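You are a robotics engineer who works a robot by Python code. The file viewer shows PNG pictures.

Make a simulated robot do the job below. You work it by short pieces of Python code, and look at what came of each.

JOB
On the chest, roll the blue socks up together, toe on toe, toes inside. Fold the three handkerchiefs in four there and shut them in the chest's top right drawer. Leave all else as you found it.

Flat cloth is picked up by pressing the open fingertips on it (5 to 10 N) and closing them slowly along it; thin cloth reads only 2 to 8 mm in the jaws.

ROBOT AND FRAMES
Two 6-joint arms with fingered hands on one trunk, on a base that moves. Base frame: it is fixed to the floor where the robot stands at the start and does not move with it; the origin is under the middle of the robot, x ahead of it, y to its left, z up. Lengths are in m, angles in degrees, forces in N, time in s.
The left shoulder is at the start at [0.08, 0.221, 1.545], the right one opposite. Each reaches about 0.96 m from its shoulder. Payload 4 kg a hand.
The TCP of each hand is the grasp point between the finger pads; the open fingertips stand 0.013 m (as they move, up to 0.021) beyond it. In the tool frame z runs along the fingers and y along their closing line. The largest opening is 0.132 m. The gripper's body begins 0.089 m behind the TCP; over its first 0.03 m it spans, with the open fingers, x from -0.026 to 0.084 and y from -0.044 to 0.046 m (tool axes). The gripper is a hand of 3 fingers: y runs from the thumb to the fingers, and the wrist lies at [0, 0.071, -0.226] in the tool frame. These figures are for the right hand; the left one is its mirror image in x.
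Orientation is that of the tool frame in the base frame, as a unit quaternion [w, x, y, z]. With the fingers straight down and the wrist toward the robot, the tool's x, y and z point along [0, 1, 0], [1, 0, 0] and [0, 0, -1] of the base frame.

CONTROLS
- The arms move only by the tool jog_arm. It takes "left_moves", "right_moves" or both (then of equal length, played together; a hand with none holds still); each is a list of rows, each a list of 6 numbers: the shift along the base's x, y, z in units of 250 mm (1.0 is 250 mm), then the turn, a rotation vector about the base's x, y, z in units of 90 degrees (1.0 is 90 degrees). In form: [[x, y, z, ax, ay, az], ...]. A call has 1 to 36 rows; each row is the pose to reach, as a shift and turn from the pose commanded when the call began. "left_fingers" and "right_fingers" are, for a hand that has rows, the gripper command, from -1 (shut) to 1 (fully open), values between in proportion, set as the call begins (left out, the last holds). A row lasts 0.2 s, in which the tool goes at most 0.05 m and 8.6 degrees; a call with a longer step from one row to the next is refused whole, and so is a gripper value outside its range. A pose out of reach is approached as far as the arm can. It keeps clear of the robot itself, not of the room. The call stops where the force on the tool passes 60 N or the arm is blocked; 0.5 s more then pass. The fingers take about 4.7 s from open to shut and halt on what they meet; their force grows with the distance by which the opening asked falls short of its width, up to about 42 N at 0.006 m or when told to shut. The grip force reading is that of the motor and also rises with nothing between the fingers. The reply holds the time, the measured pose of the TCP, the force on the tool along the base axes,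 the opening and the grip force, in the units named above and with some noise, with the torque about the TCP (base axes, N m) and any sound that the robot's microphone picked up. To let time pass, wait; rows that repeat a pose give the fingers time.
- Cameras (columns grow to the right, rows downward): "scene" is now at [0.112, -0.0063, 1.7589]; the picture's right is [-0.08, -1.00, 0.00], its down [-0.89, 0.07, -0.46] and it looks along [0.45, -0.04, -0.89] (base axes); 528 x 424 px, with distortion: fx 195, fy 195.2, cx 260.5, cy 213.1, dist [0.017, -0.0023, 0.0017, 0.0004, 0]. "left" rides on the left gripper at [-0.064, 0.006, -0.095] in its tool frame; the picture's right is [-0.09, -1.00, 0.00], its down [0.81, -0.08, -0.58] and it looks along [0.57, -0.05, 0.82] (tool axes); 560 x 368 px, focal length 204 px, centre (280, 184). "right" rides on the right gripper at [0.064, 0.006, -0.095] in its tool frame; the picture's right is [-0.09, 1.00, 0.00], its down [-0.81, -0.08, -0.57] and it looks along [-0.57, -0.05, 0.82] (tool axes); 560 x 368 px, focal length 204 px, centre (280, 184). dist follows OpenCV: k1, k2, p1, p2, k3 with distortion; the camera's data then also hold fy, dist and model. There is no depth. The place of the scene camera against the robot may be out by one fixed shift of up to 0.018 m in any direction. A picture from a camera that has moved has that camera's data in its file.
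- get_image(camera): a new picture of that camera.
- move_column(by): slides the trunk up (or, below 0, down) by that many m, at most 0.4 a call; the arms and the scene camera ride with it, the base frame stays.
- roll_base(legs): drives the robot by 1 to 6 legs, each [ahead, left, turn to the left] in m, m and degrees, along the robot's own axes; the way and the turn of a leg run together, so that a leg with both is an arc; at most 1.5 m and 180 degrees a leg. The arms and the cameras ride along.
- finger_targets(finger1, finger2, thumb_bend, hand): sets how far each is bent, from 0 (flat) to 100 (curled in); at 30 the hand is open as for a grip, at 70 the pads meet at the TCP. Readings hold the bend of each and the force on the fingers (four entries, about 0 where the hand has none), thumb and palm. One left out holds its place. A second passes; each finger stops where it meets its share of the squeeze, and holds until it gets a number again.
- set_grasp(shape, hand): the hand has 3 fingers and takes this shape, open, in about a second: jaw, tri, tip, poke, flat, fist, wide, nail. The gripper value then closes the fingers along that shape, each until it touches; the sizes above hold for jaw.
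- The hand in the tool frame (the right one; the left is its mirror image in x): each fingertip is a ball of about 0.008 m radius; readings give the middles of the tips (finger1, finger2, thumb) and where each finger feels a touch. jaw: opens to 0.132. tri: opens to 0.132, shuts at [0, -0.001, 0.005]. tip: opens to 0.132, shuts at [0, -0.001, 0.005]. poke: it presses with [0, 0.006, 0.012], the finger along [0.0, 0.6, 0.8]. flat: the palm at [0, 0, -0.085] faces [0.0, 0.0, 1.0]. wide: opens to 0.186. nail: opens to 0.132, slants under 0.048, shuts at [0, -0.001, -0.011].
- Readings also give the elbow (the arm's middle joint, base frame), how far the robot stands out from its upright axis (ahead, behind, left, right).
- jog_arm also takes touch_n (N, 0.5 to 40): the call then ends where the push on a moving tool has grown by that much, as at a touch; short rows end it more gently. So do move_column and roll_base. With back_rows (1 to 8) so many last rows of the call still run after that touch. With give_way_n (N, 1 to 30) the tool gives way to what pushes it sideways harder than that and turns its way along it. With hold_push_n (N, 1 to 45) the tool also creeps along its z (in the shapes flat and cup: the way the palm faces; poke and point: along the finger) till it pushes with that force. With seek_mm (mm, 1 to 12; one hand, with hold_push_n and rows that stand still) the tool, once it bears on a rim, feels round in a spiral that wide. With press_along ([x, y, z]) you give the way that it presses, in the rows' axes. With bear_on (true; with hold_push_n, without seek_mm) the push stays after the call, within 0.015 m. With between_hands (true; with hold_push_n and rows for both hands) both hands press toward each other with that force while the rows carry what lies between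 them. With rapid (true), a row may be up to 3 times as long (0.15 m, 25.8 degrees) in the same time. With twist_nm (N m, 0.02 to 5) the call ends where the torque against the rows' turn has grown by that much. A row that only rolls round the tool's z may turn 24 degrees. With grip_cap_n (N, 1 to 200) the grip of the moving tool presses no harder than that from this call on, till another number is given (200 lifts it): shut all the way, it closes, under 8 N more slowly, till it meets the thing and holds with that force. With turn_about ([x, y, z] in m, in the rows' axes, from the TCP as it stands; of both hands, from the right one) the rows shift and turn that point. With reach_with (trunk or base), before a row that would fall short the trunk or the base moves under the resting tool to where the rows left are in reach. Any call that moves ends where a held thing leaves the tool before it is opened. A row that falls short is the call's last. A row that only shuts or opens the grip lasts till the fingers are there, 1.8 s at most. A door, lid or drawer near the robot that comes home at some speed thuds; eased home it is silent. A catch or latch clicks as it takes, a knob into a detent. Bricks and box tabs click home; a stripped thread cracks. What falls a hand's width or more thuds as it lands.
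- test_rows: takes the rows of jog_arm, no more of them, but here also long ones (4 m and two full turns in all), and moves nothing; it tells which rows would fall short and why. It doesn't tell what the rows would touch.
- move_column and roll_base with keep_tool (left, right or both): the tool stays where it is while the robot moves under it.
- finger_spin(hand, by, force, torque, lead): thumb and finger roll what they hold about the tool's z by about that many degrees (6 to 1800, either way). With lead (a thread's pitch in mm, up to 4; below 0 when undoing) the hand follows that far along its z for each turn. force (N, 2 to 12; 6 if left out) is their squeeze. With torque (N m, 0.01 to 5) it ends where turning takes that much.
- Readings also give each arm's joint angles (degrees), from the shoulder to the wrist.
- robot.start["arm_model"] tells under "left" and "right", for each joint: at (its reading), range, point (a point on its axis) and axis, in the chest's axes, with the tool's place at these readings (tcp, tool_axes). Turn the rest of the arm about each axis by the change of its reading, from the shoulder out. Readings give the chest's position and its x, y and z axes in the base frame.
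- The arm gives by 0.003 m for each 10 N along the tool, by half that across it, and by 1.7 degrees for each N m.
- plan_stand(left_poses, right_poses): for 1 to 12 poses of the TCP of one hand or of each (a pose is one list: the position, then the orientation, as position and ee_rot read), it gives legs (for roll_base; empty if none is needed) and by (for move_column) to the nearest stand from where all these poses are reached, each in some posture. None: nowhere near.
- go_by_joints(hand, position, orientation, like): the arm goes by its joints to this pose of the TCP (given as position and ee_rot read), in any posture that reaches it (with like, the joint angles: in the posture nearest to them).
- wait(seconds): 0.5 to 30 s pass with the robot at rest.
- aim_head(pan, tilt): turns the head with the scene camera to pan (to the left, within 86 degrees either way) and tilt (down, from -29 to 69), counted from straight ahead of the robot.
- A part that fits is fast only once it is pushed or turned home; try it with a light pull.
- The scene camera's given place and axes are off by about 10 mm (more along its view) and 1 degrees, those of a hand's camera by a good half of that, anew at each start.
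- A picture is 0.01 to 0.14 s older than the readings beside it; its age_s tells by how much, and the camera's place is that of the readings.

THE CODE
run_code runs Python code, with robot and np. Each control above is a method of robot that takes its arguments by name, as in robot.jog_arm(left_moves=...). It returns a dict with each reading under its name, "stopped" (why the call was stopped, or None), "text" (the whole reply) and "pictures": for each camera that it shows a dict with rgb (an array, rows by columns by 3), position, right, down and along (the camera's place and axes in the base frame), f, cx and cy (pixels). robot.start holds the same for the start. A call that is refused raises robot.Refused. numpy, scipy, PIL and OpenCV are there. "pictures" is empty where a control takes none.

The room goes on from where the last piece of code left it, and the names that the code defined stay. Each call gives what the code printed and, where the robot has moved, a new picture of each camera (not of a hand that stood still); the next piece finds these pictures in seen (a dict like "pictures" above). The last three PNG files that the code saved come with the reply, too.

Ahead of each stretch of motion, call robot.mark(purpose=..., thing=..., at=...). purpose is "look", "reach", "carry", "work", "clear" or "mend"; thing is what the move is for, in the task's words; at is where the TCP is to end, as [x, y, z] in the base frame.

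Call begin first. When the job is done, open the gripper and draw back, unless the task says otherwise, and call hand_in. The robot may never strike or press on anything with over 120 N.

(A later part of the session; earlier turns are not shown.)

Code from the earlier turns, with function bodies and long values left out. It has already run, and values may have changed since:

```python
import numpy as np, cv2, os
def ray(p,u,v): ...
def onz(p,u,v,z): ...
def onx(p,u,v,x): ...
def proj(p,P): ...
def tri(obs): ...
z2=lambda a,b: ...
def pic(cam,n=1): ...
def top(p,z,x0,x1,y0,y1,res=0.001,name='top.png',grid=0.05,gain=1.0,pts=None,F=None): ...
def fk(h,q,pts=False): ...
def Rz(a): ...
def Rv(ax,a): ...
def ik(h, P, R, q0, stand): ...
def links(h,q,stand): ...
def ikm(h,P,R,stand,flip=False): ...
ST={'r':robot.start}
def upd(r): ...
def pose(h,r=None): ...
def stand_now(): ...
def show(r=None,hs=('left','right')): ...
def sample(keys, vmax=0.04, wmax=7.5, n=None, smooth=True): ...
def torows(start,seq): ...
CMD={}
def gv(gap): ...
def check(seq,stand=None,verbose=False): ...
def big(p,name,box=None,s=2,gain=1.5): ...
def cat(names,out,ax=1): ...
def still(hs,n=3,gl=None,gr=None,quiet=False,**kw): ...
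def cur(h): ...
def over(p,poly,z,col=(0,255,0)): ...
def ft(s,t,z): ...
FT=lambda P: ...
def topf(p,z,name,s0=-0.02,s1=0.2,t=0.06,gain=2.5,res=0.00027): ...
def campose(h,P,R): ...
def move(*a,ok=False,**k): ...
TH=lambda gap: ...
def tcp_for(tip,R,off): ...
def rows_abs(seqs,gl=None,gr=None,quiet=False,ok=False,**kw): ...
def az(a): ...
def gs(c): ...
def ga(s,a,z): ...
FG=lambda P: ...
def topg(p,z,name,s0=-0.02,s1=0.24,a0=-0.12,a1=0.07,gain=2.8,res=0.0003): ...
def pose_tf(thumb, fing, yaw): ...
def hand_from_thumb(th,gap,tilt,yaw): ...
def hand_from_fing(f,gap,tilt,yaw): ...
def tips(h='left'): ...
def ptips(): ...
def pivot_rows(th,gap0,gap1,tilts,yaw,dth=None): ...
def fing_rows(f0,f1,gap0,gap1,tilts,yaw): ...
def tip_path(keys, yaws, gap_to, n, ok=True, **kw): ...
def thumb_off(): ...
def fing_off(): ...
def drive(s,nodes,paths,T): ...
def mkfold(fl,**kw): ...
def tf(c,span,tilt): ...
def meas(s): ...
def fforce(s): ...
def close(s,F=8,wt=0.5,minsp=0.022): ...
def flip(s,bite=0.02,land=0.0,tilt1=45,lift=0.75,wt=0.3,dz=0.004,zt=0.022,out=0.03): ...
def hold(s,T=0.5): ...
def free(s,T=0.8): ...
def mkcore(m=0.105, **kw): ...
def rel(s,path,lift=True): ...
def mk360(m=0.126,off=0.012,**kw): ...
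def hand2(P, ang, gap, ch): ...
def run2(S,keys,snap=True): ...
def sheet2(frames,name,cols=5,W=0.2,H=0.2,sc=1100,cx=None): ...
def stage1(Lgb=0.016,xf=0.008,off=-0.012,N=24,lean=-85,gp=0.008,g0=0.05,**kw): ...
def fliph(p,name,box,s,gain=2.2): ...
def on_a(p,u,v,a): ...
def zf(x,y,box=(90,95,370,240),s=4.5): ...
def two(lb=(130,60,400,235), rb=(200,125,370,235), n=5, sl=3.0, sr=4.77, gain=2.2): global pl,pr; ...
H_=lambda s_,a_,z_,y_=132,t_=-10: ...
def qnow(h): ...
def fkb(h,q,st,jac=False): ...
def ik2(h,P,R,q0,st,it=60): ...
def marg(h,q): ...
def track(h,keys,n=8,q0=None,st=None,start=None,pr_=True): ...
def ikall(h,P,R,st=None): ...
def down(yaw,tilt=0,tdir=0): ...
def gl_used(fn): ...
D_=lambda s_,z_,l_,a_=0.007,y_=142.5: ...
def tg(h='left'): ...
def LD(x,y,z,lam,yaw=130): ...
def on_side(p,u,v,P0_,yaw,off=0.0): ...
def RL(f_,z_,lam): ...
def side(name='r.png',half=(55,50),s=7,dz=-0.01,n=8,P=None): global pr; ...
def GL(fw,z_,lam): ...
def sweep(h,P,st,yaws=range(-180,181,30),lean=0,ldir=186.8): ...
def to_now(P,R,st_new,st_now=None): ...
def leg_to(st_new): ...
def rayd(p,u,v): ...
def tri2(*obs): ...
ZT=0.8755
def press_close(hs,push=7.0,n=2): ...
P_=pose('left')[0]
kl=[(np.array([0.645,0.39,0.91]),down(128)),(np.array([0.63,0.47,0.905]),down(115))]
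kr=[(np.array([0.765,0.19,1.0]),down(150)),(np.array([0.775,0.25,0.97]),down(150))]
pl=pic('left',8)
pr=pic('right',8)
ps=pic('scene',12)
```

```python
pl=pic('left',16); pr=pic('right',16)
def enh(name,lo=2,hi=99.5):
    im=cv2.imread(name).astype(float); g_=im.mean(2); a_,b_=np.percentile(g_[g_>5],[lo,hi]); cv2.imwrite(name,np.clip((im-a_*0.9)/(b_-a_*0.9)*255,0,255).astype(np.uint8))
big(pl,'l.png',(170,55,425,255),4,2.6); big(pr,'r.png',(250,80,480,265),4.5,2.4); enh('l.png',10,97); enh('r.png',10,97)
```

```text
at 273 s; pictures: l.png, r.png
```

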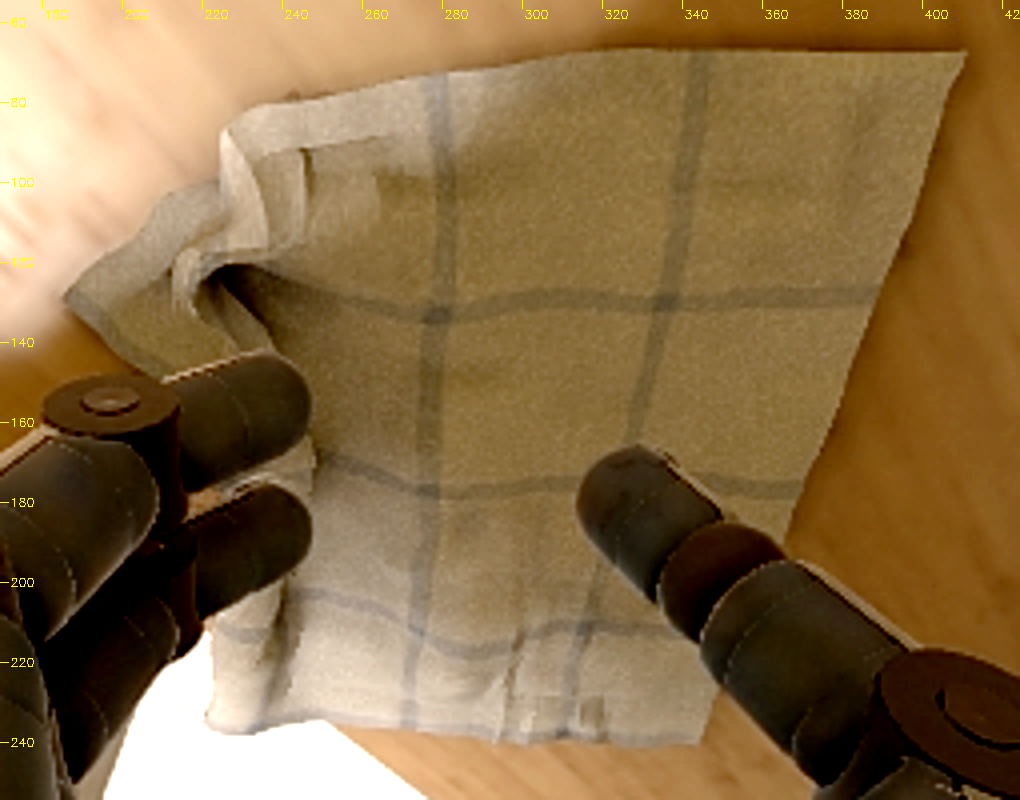

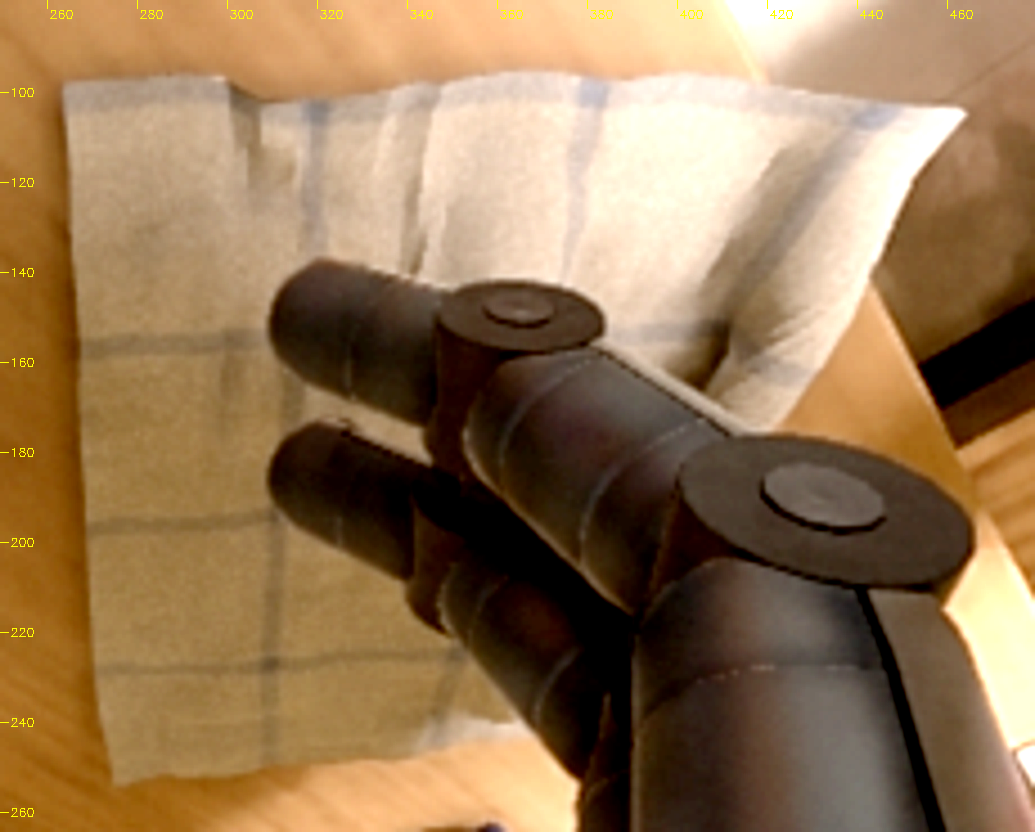

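```python
for nm,uv in [('B',(185.5,129)),('flapAB',(208,105)),('flapBC',(205,146)),('pucker foot',(224,101)),('half AB',(279,72)),('half 1/4',(279,133)),('half 1/2',(277,177)),('half 3/4',(274,213)),('half DC',(272,237)),('A',(411,67)),('D',(344,240)),('q AB',(345,67)),('valley',(240,125))]:
    print(nm,np.round(onz(pl,*uv,0.861),4))
for nm,uv in [('D',(263.5,98)),('A',(274,254)),('half DC',(381,96)),('3/4 DC',(445,102)),('tip',(464,104)),('1/4 DC',(319,101)),('half 3/4',(374,150))]:
    print('R',nm,np.round(onz(pr,*uv,0.861),4))
```

```text
B [0.5821 0.5087 0.861 ]
flapAB [0.6191 0.5156 0.861 ]
flapBC [0.5868 0.4837 0.861 ]
pucker foot [0.6352 0.5108 0.861 ]
half AB [0.6942 0.5059 0.861 ]
half 1/4 [0.6656 0.456  0.861 ]
half 1/2 [0.6354 0.4084 0.861 ]
half 3/4 [0.6015 0.3584 0.861 ]
half DC [0.5731 0.3165 0.861 ]
A [0.7987 0.4508 0.861 ]
D [0.6671 0.2546 0.861 ]
q AB [0.7474 0.4801 0.861 ]
valley [0.6346 0.4837 0.861 ]
R D [0.6691 0.2484 0.861 ]
R A [0.8069 0.454  0.861 ]
R half DC [0.5738 0.3135 0.861 ]
R 3/4 DC [0.5236 0.3558 0.861 ]
R tip [0.5085 0.3689 0.861 ]
R 1/4 DC [0.6258 0.2825 0.861 ]
R half 3/4 [0.6004 0.3657 0.861 ]
at 273 s; pictures: none, as the robot has not moved
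```

```python
Pp,Rp=hand_from_fing([0.600,0.497,0.871],0.052,0,160)
track('left',[(Pp+[0,0,0.03],Rp),(Pp,Rp)])
robot.mark(purpose='work',thing='white handkerchief: smooth the puckered corner',at=list(map(float,Pp)))
move([(Pp+[0.005,-0.002,0.035],Rp),(Pp+[0,0,0.004],Rp)],gl=0.052,vmax=0.022,quiet=True)
still(['left'],n=2,hold_push_n=4,quiet=True)
still(['left'],n=1,gl=0.098,hold_push_n=4)
P_=pose('left')[0]
move([(P_+[0.003,-0.002,0.015],Rp),(np.array([0.672,0.477,0.925]),down(149))],vmax=0.02)
pl=pic('left',8); pr=pic('right',8)
top(pl,0.860,0.48,0.86,0.20,0.58,0.0006,'a.png',0.02,2.8); top(pr,0.860,0.48,0.86,0.20,0.58,0.0006,'b.png',0.02,2.5); cat(['a.png','b.png'],'t.png')
big(pl,'l.png',(60,0,520,290),2.3,2.6)
```

```text
left [0.632 0.485 0.906] [ -2  -5 108  17 -66 153] err 0.000 dq 2 margin 19 elbow [0.22 0.48 1.09] wrist [0.57 0.51 1.13]
   left [0.632 0.485 0.876] [ -2  -5 103  18 -62 152] err 0.000 dq 1 margin 19 elbow [0.22 0.48 1.09] wrist [0.57 0.51 1.1 ]
t 277.3 stopped None stand [0.1718, 0.2496, 7.0] 1.4704
  left [0.6321 0.4853 0.8738] yaw 160 z [-0. -0. -1.] F [0.3, -0.7, 5.5] gap 0.0974 gf 0.1 ff [2.7, 1.7, 0.0, 0.1, 0.0, 0.0] q [-1.7, -5.5, 0.0, 102.9, 18.4, -61.6, 151.1]
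  * left_touch: [[-0.0131, 0.0613, 0.014], [0.0094, 0.0603, 0.0133], -]
t 278.7 stopped None stand [0.1717, 0.2496, 7.0] 1.4703
  left [0.6719 0.4773 0.9249] yaw 149 z [ 0. -0. -1.] F [-0.6, -0.5, 0.1] gap 0.098 gf 0.0 ff [0.1, 0.0, 0.1, 0.1, 0.1, 0.0] q [-1.8, 1.9, 0.0, 103.6, 23.5, -72.4, 143.5]
at 279 s; pictures: scene, left, t.png, l.png
```

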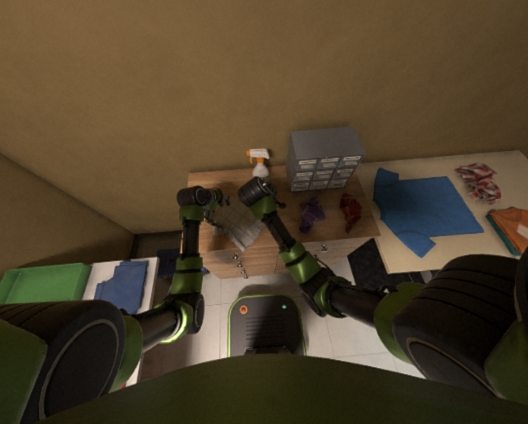

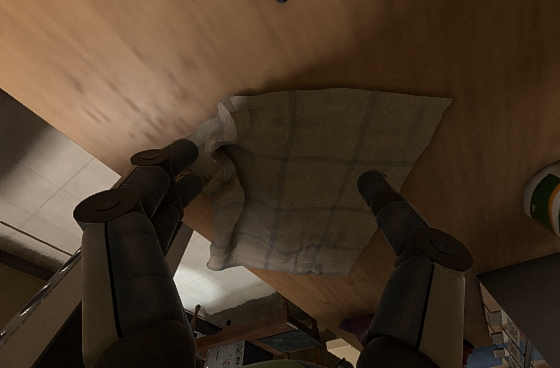

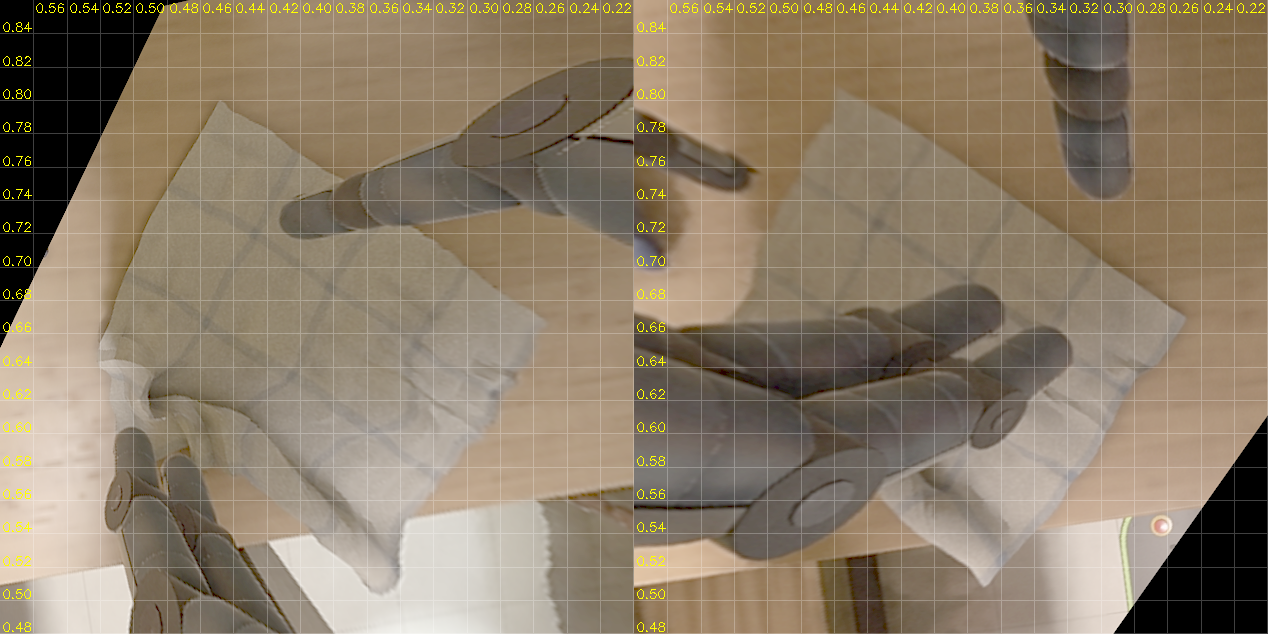

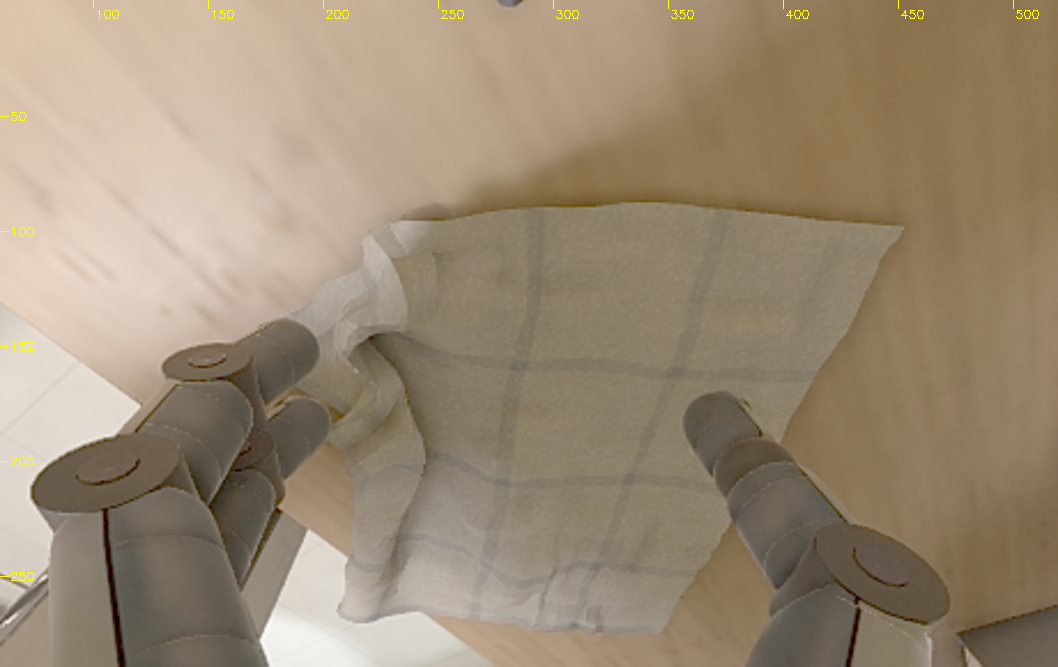

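```python
Pr=np.array([0.592,0.344,ZT])
track('right',[(Pr+[0,0,0.05],down(147.6)),(Pr,down(147.6))])
robot.mark(purpose='reach',thing='middle line of the white handkerchief',at=list(map(float,Pr)))
move(None,[(Pr+[0,0,0.05],down(147.6))],gr=0.05,vmax=0.025)
pl=pic('left',10); pr=pic('right',10)
big(pr,'r.png',(200,0,560,260),3,2.4); enh('r.png',5,99)
big(pl,'l.png',(150,70,290,290),5,2.6); enh('l.png',5,97)
```

```text
right [0.592 0.344 0.926] [ -46    8   97  -40  -98 -103] err 0.000 dq 2 margin 17 elbow [0.33 0.11 1.1 ] wrist [0.53 0.38 1.15]
   right [0.592 0.344 0.876] [-46   7  89 -40 -92 -97] err 0.000 dq 1 margin 18 elbow [0.32 0.11 1.1 ] wrist [0.53 0.38 1.1 ]
t 280.4 stopped None stand [0.1717, 0.2496, 7.0] 1.4703
  right [0.593  0.3458 0.9255] yaw 148 z [ 0.  0. -1.] F [0.4, -0.3, 0.3] gap 0.0501 gf 0.1 ff [0.0, 0.0, 0.1, 0.0, 0.0, 0.0] q [-46.1, 7.7, 0.0, 96.6, -40.3, -98.0, -102.7]
at 280 s; pictures: scene, right, r.png, l.png
```

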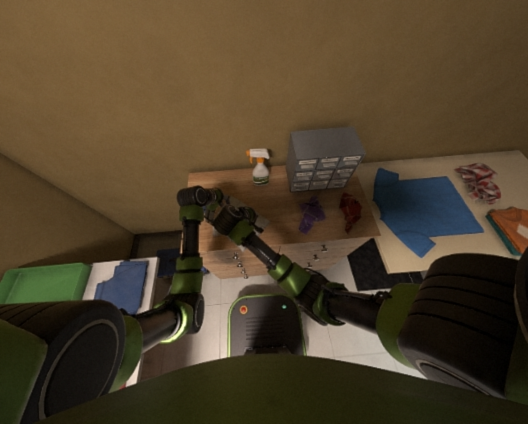

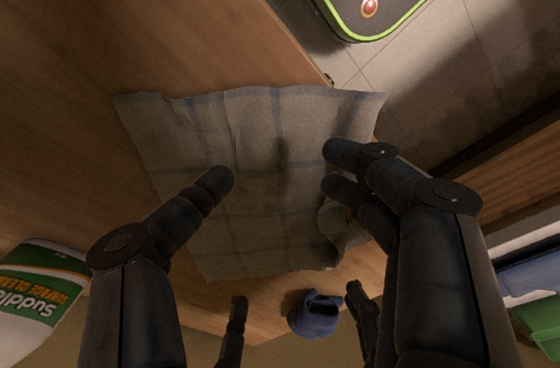

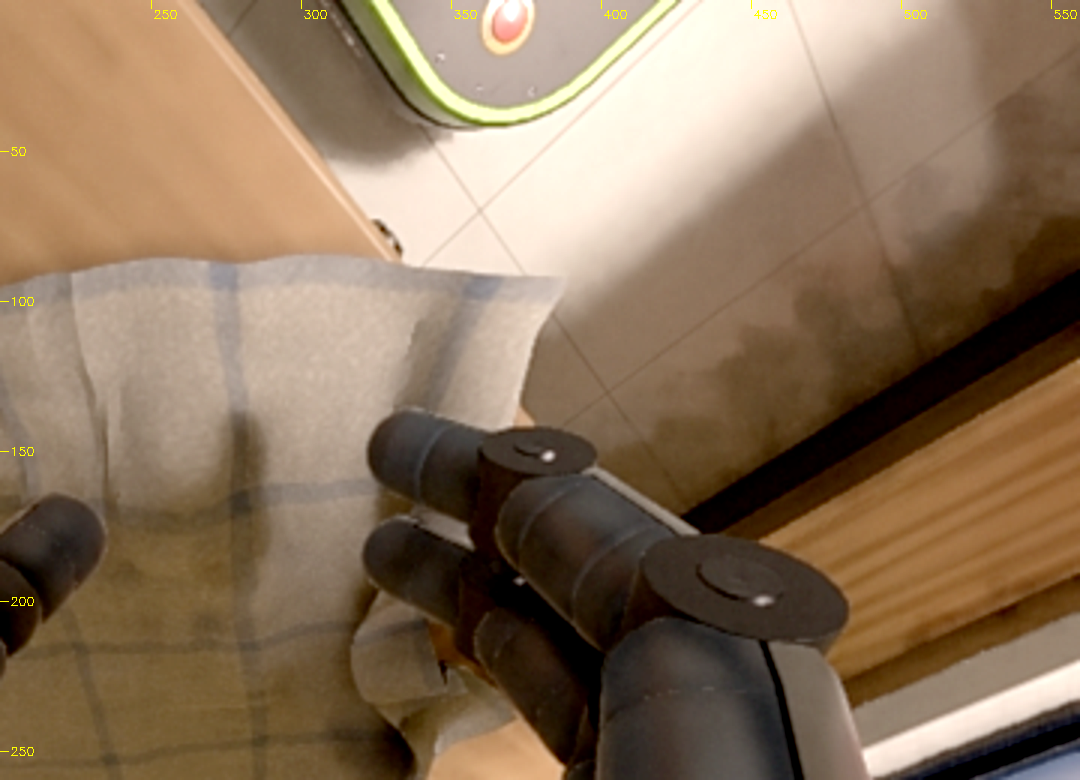

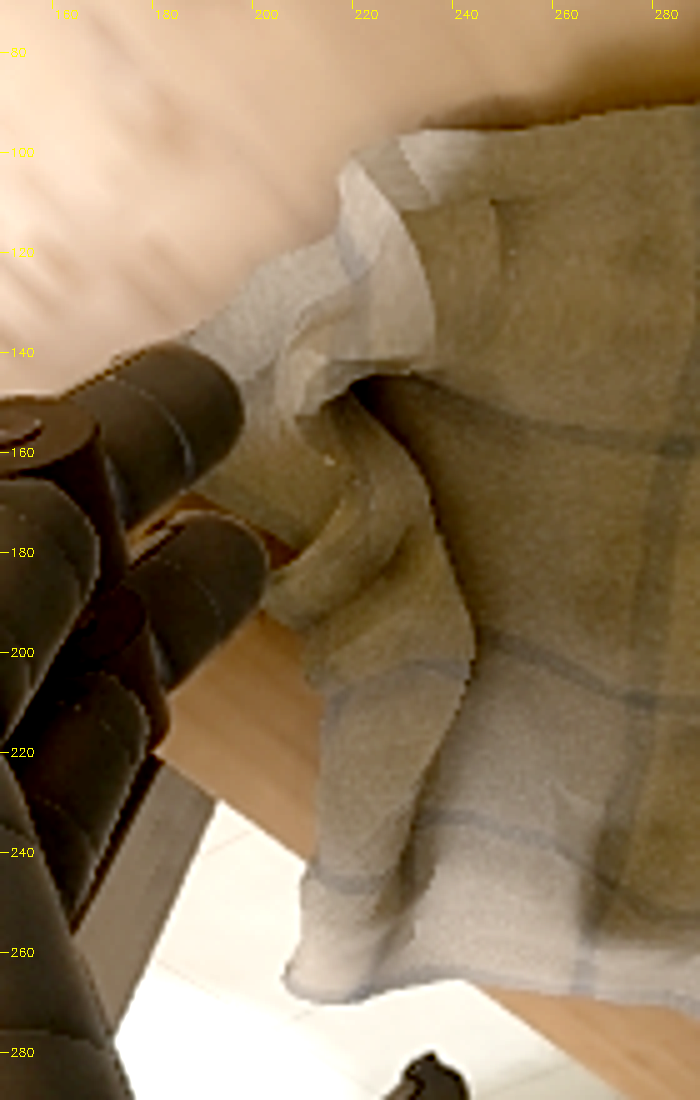

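```python
Pp,Rp=hand_from_fing([0.604,0.497,0.871],0.05,-10,155)
robot.mark(purpose='work',thing='white handkerchief: smooth out the pleat',at=list(map(float,Pp)))
move([(Pp+[0.006,-0.002,0.03],Rp),(Pp+[0,0,0.004],Rp)],[(Pr+[0,0,0.025],down(147.6)),(Pr+[0,0,0.004],down(147.6))],gl=0.05,vmax=0.018,quiet=True)
still(['left','right'],n=3,hold_push_n=5)
print(np.round(tips('left'),4),np.round(tips('right'),4))
pl=pic('left',6); pr=pic('right',6)
big(pl,'l.png',(120,40,420,280),3.5,2.6); big(pr,'r.png',(150,60,450,300),3.5,2.4)
```

```text
t 283.6 stopped None stand [0.1718, 0.2496, 7.0] 1.4704
  left [0.6333 0.4831 0.8805] yaw 155 z [ 0.16 -0.07 -0.98] F [-0.4, -0.2, 1.2] gap 0.0496 gf 0.1 ff [0.1, 0.1, 0.0, 0.0, 0.0, 0.0] q [2.1, -10.0, 0.0, 105.7, 31.4, -55.1, 137.4]
  right [0.5915 0.3435 0.8751] yaw 148 z [-0.  0. -1.] F [0.3, 0.2, 1.4] gap 0.0501 gf 0.0 ff [0.0, 0.0, 0.0, 0.0, 0.0, 0.1] q [-45.9, 6.8, 0.0, 89.3, -39.8, -91.6, -97.5]
[[0.6104 0.5069 0.87  ]
 [0.6004 0.4845 0.8705]
 [0.6639 0.4691 0.8826]] [[0.5572 0.3509 0.8703]
 [0.5704 0.3715 0.8703]
 [0.6199 0.325  0.8705]]
at 284 s; pictures: scene, right, left, l.png, r.png
```

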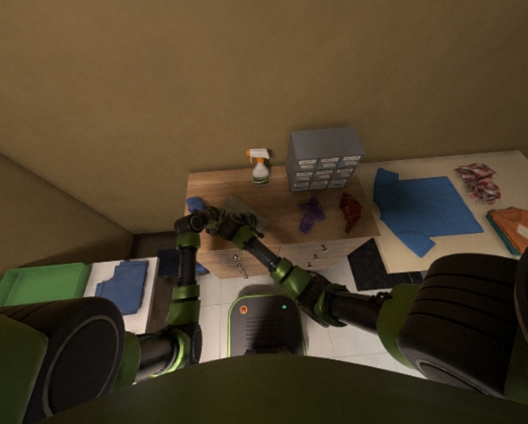

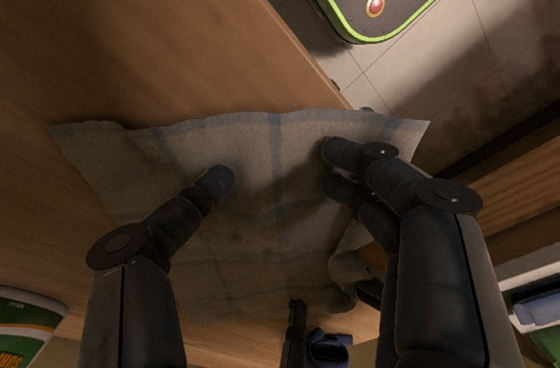

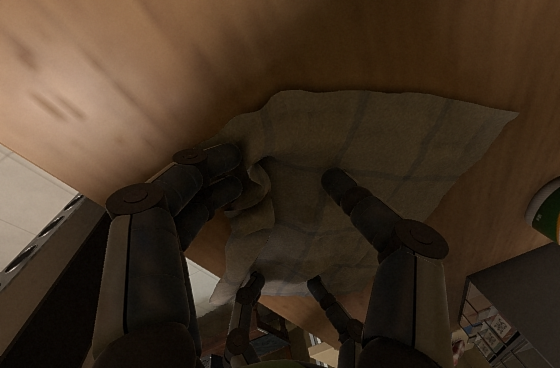

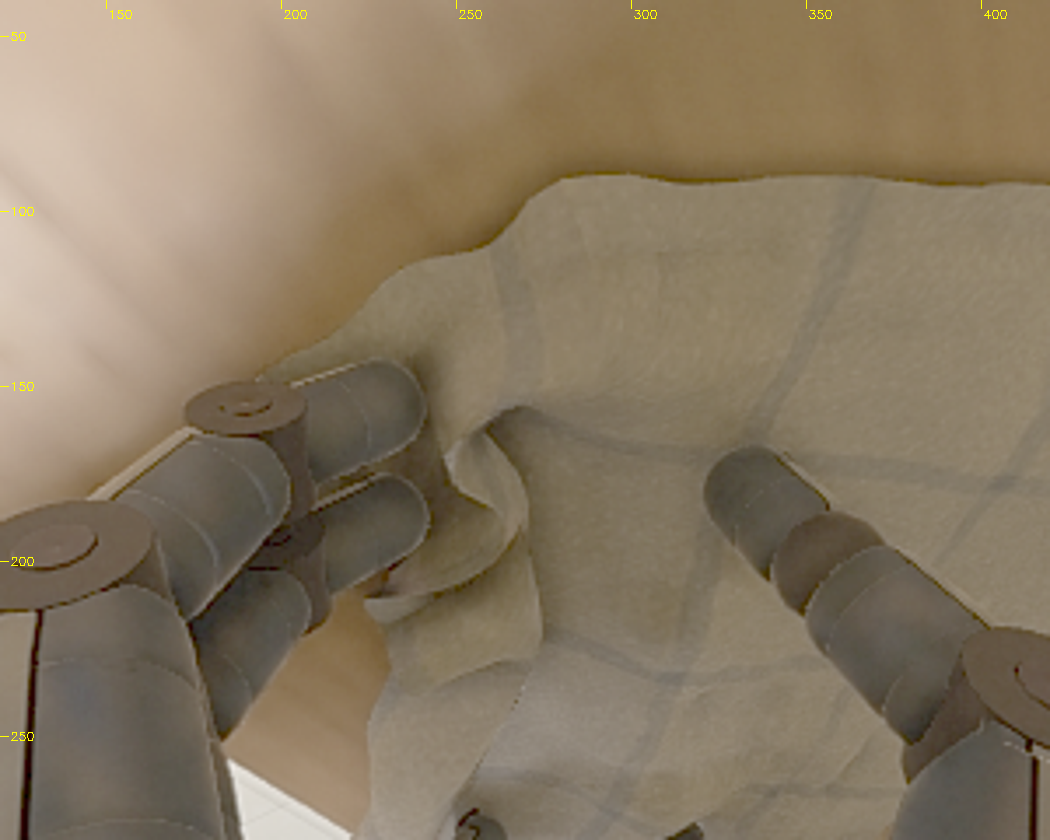

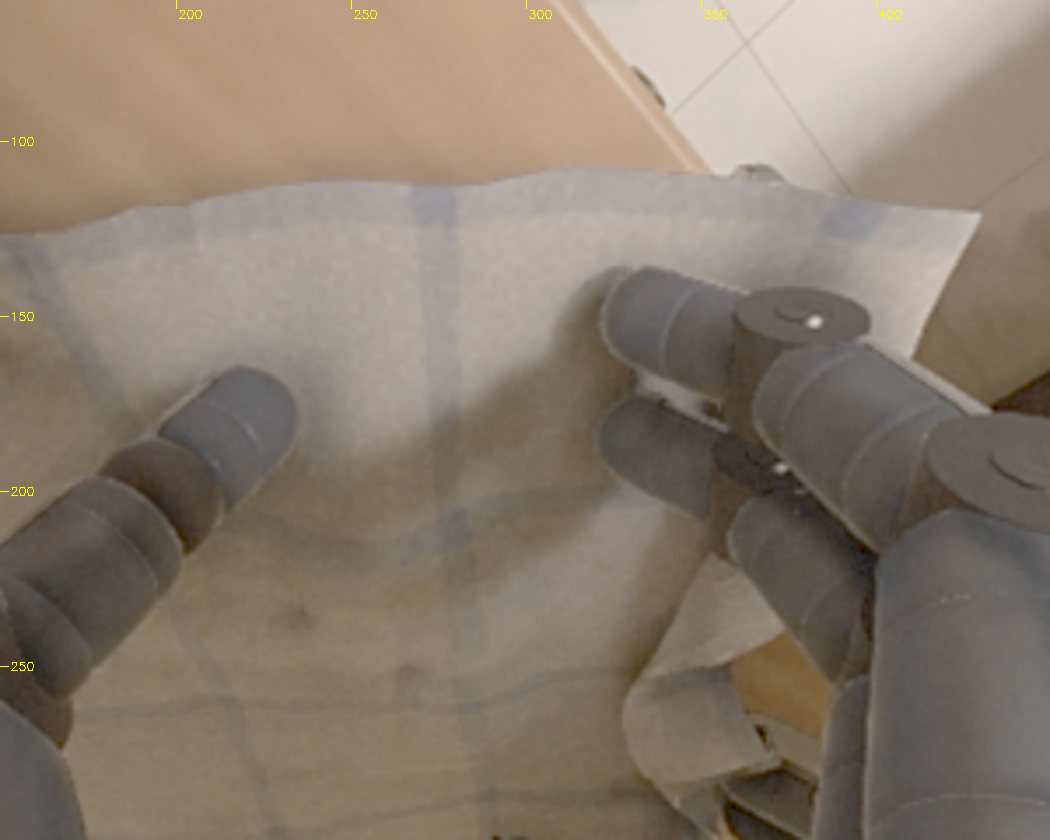

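```python
still(['left','right'],n=4,hold_push_n=6)
P_,R_=cur('left')
move([(P_+0.04*az(140),R_)],vmax=0.008,hold_push_n=4)
pl=pic('left',6); pr=pic('right',6)
big(pl,'l.png',(120,40,520,320),2.6,2.6); big(pr,'r.png',(150,60,450,340),3,2.4)
```

```text
t 284.9 stopped None stand [0.1717, 0.2496, 7.0] 1.4705
  left [0.6334 0.4829 0.8804] yaw 155 z [ 0.16 -0.07 -0.98] F [-0.8, 0.4, 6.9] gap 0.0493 gf 0.1 ff [0.0, 0.1, 0.0, 0.0, 0.0, 0.0] q [1.9, -9.8, 0.0, 105.4, 31.1, -55.2, 137.6]
  right [0.5911 0.3439 0.8749] yaw 148 z [-0.01  0.   -1.  ] F [0.0, -0.9, 6.2] gap 0.0493 gf 0.2 ff [0.0, 0.1, 0.0, 0.1, 0.0, 0.1] q [-45.8, 7.0, 0.0, 89.0, -39.5, -91.5, -97.6]
t 286.8 stopped None stand [0.1718, 0.2496, 7.0] 1.4704
  left [0.6048 0.5079 0.8803] yaw 155 z [ 0.16 -0.07 -0.98] F [2.1, -1.6, 8.7] gap 0.049 gf 0.0 ff [0.0, 0.0, 0.0, 0.1, 0.1, 0.0] q [7.7, -13.3, 0.0, 108.6, 35.0, -58.0, 131.6]
at 287 s; pictures: scene, left, l.png, r.png
```

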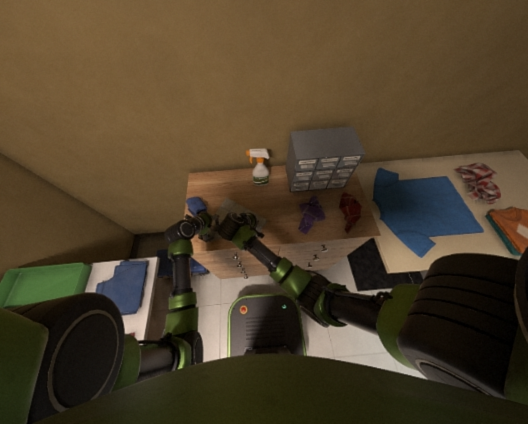

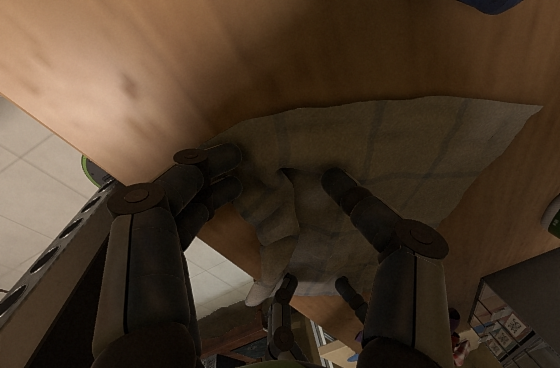

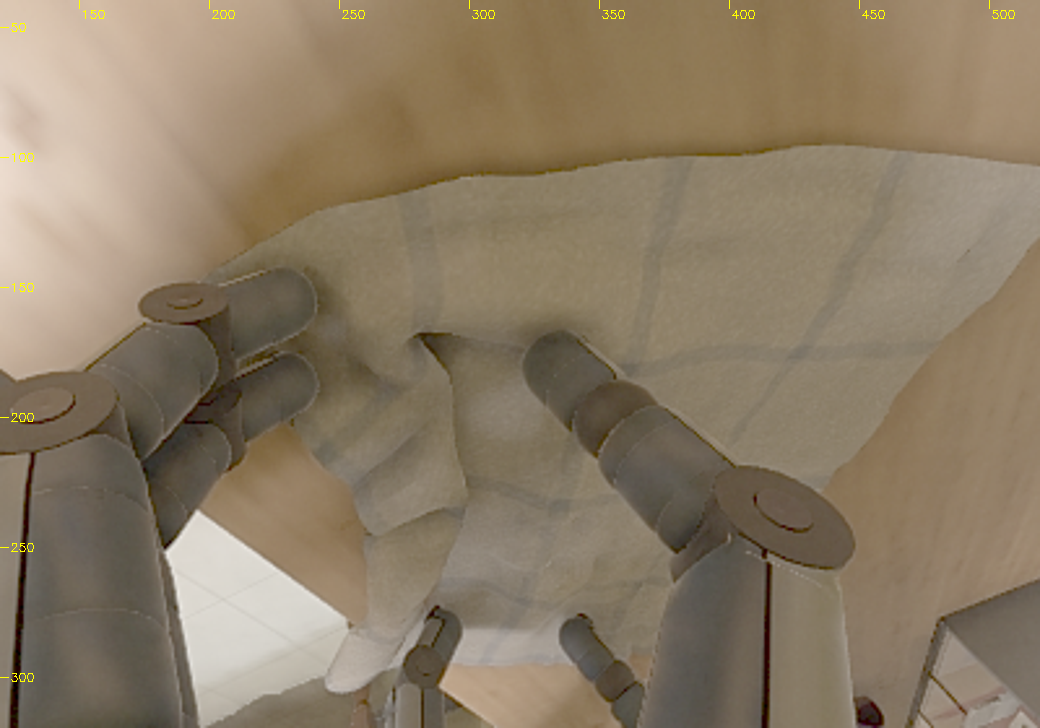

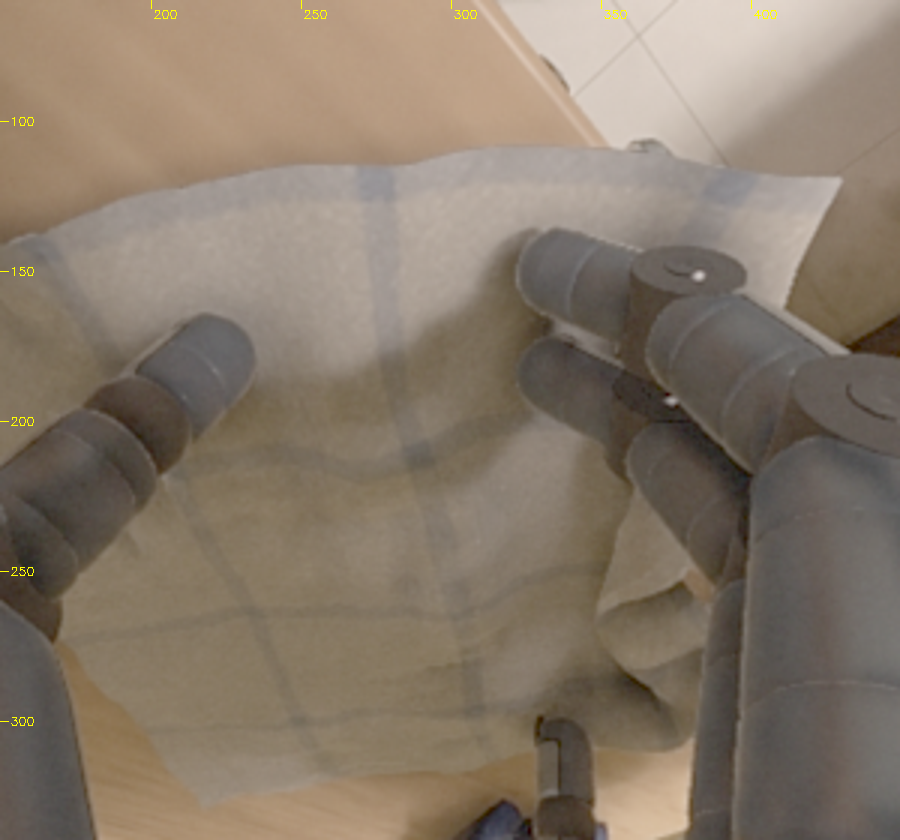

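```python
CMD.pop('left',None)
P_,R_=cur('left')
move([(P_+0.03*az(100),R_)],vmax=0.008,hold_push_n=4,quiet=True)
P_=pose('left')[0]; CMD.pop('left',None)
robot.mark(purpose='reach',thing='middle line of the white handkerchief',at=[0.665,0.49,0.8755])
move([(P_+[0.003,0,0.02],R_),(np.array([0.662,0.495,0.925]),down(150))],vmax=0.02)
pl=pic('left',8); pr=pic('right',8)
top(pl,0.860,0.48,0.86,0.22,0.60,0.0006,'a.png',0.02,2.8); top(pr,0.860,0.48,0.86,0.22,0.60,0.0006,'b.png',0.02,2.5); cat(['a.png','b.png'],'t.png')
big(pl,'l.png',(100,30,500,300),2.7,2.6)
```

```text
t 290.4 stopped None stand [0.1717, 0.2496, 7.0] 1.4703
  left [0.6613 0.4949 0.9242] yaw 150 z [ 0. -0. -1.] F [-0.6, -0.5, 0.2] gap 0.0498 gf 0.1 ff [0.1, 0.0, 0.1, 0.1, 0.1, 0.0] q [0.8, 0.5, 0.0, 104.9, 24.3, -73.1, 142.1]
at 291 s; pictures: scene, left, t.png, l.png
```

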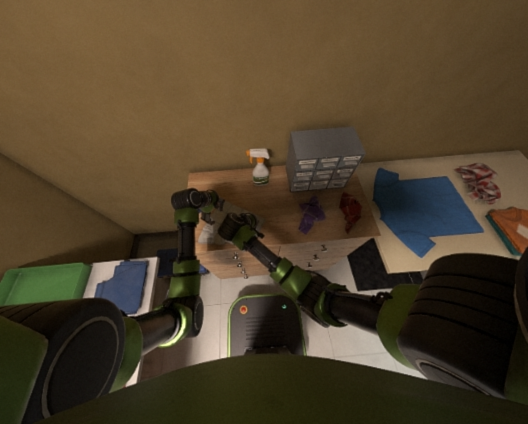

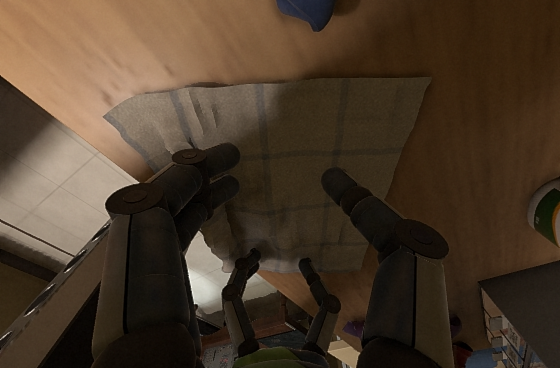

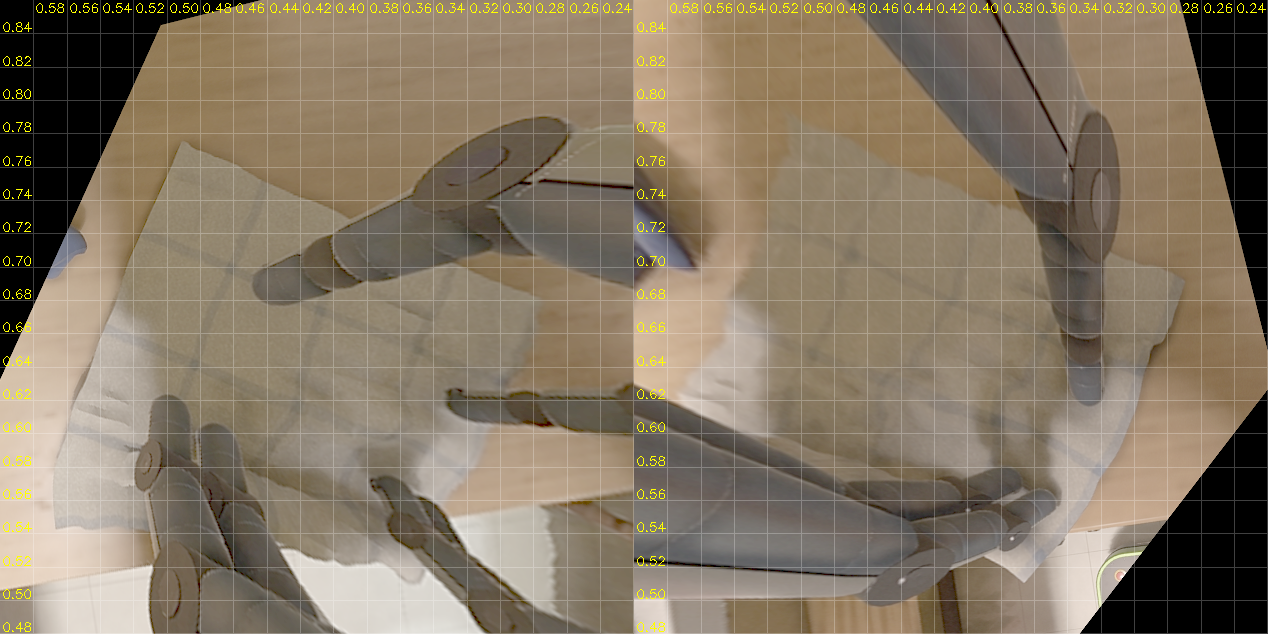

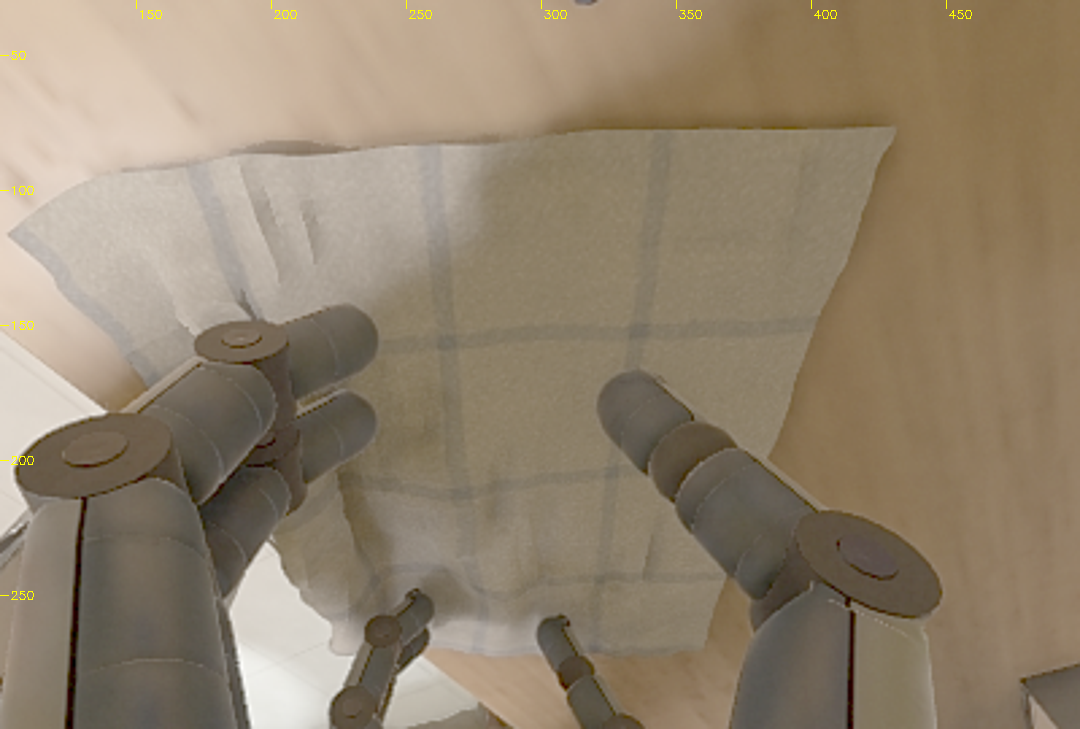

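```python
Pl=np.array([0.651,0.505,ZT])
move([(Pl+[0,0,0.002],down(159))],vmax=0.016,quiet=True)
def press(hs,push=7.0,n=5):
    r=still(hs,n=n,hold_push_n=push,quiet=True)
    for k in range(2):
        if min(ST['r'][h+'_wrist_force'][2] for h in hs)>push-2.5: break
        r=still(hs,n=3,hold_push_n=push,quiet=True)
    print('pressed',{h:(round(float(pose(h)[0][2]),4),ST['r'][h+'_wrist_force'][2]) for h in hs})
def shut(hs,push=7.0,n=2):
    return still(hs,n=n,gl=0.0 if 'left' in hs else None,gr=0.0 if 'right' in hs else None,hold_push_n=push)
press(['left','right'],7)
robot.mark(purpose='work',thing='white handkerchief: first fold',at=list(map(float,Pl)))
shut(['left','right'],7)
pl=pic('left',6); pr=pic('right',6)
big(pl,'l.png',(130,40,430,300),3,2.6); big(pr,'r.png',(130,40,430,300),3,2.4)
```

```text
pressed {'left': (0.8748, 7.3), 'right': (0.8751, 6.6)}
t 296.6 stopped None stand [0.1718, 0.2496, 7.0] 1.4703
  left [0.651  0.5054 0.8751] yaw 159 z [ 0.01  0.   -1.  ] F [-1.0, 0.6, 6.2] gap 0.0 gf 19.6 ff [0.1, 0.1, 0.1, 0.1, 0.0, 0.0] q [1.1, -2.6, 0.0, 100.0, 20.6, -62.1, 147.0]
  right [0.592  0.3442 0.8746] yaw 148 z [-0.  0. -1.] F [0.8, 0.7, 4.6] gap 0.0 gf 19.9 ff [0.0, 0.1, 0.0, 0.0, 0.0, 0.0] q [-45.9, 7.0, 0.0, 89.0, -39.8, -91.5, -97.4]
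at 297 s; pictures: scene, right, left, l.png, r.png
```

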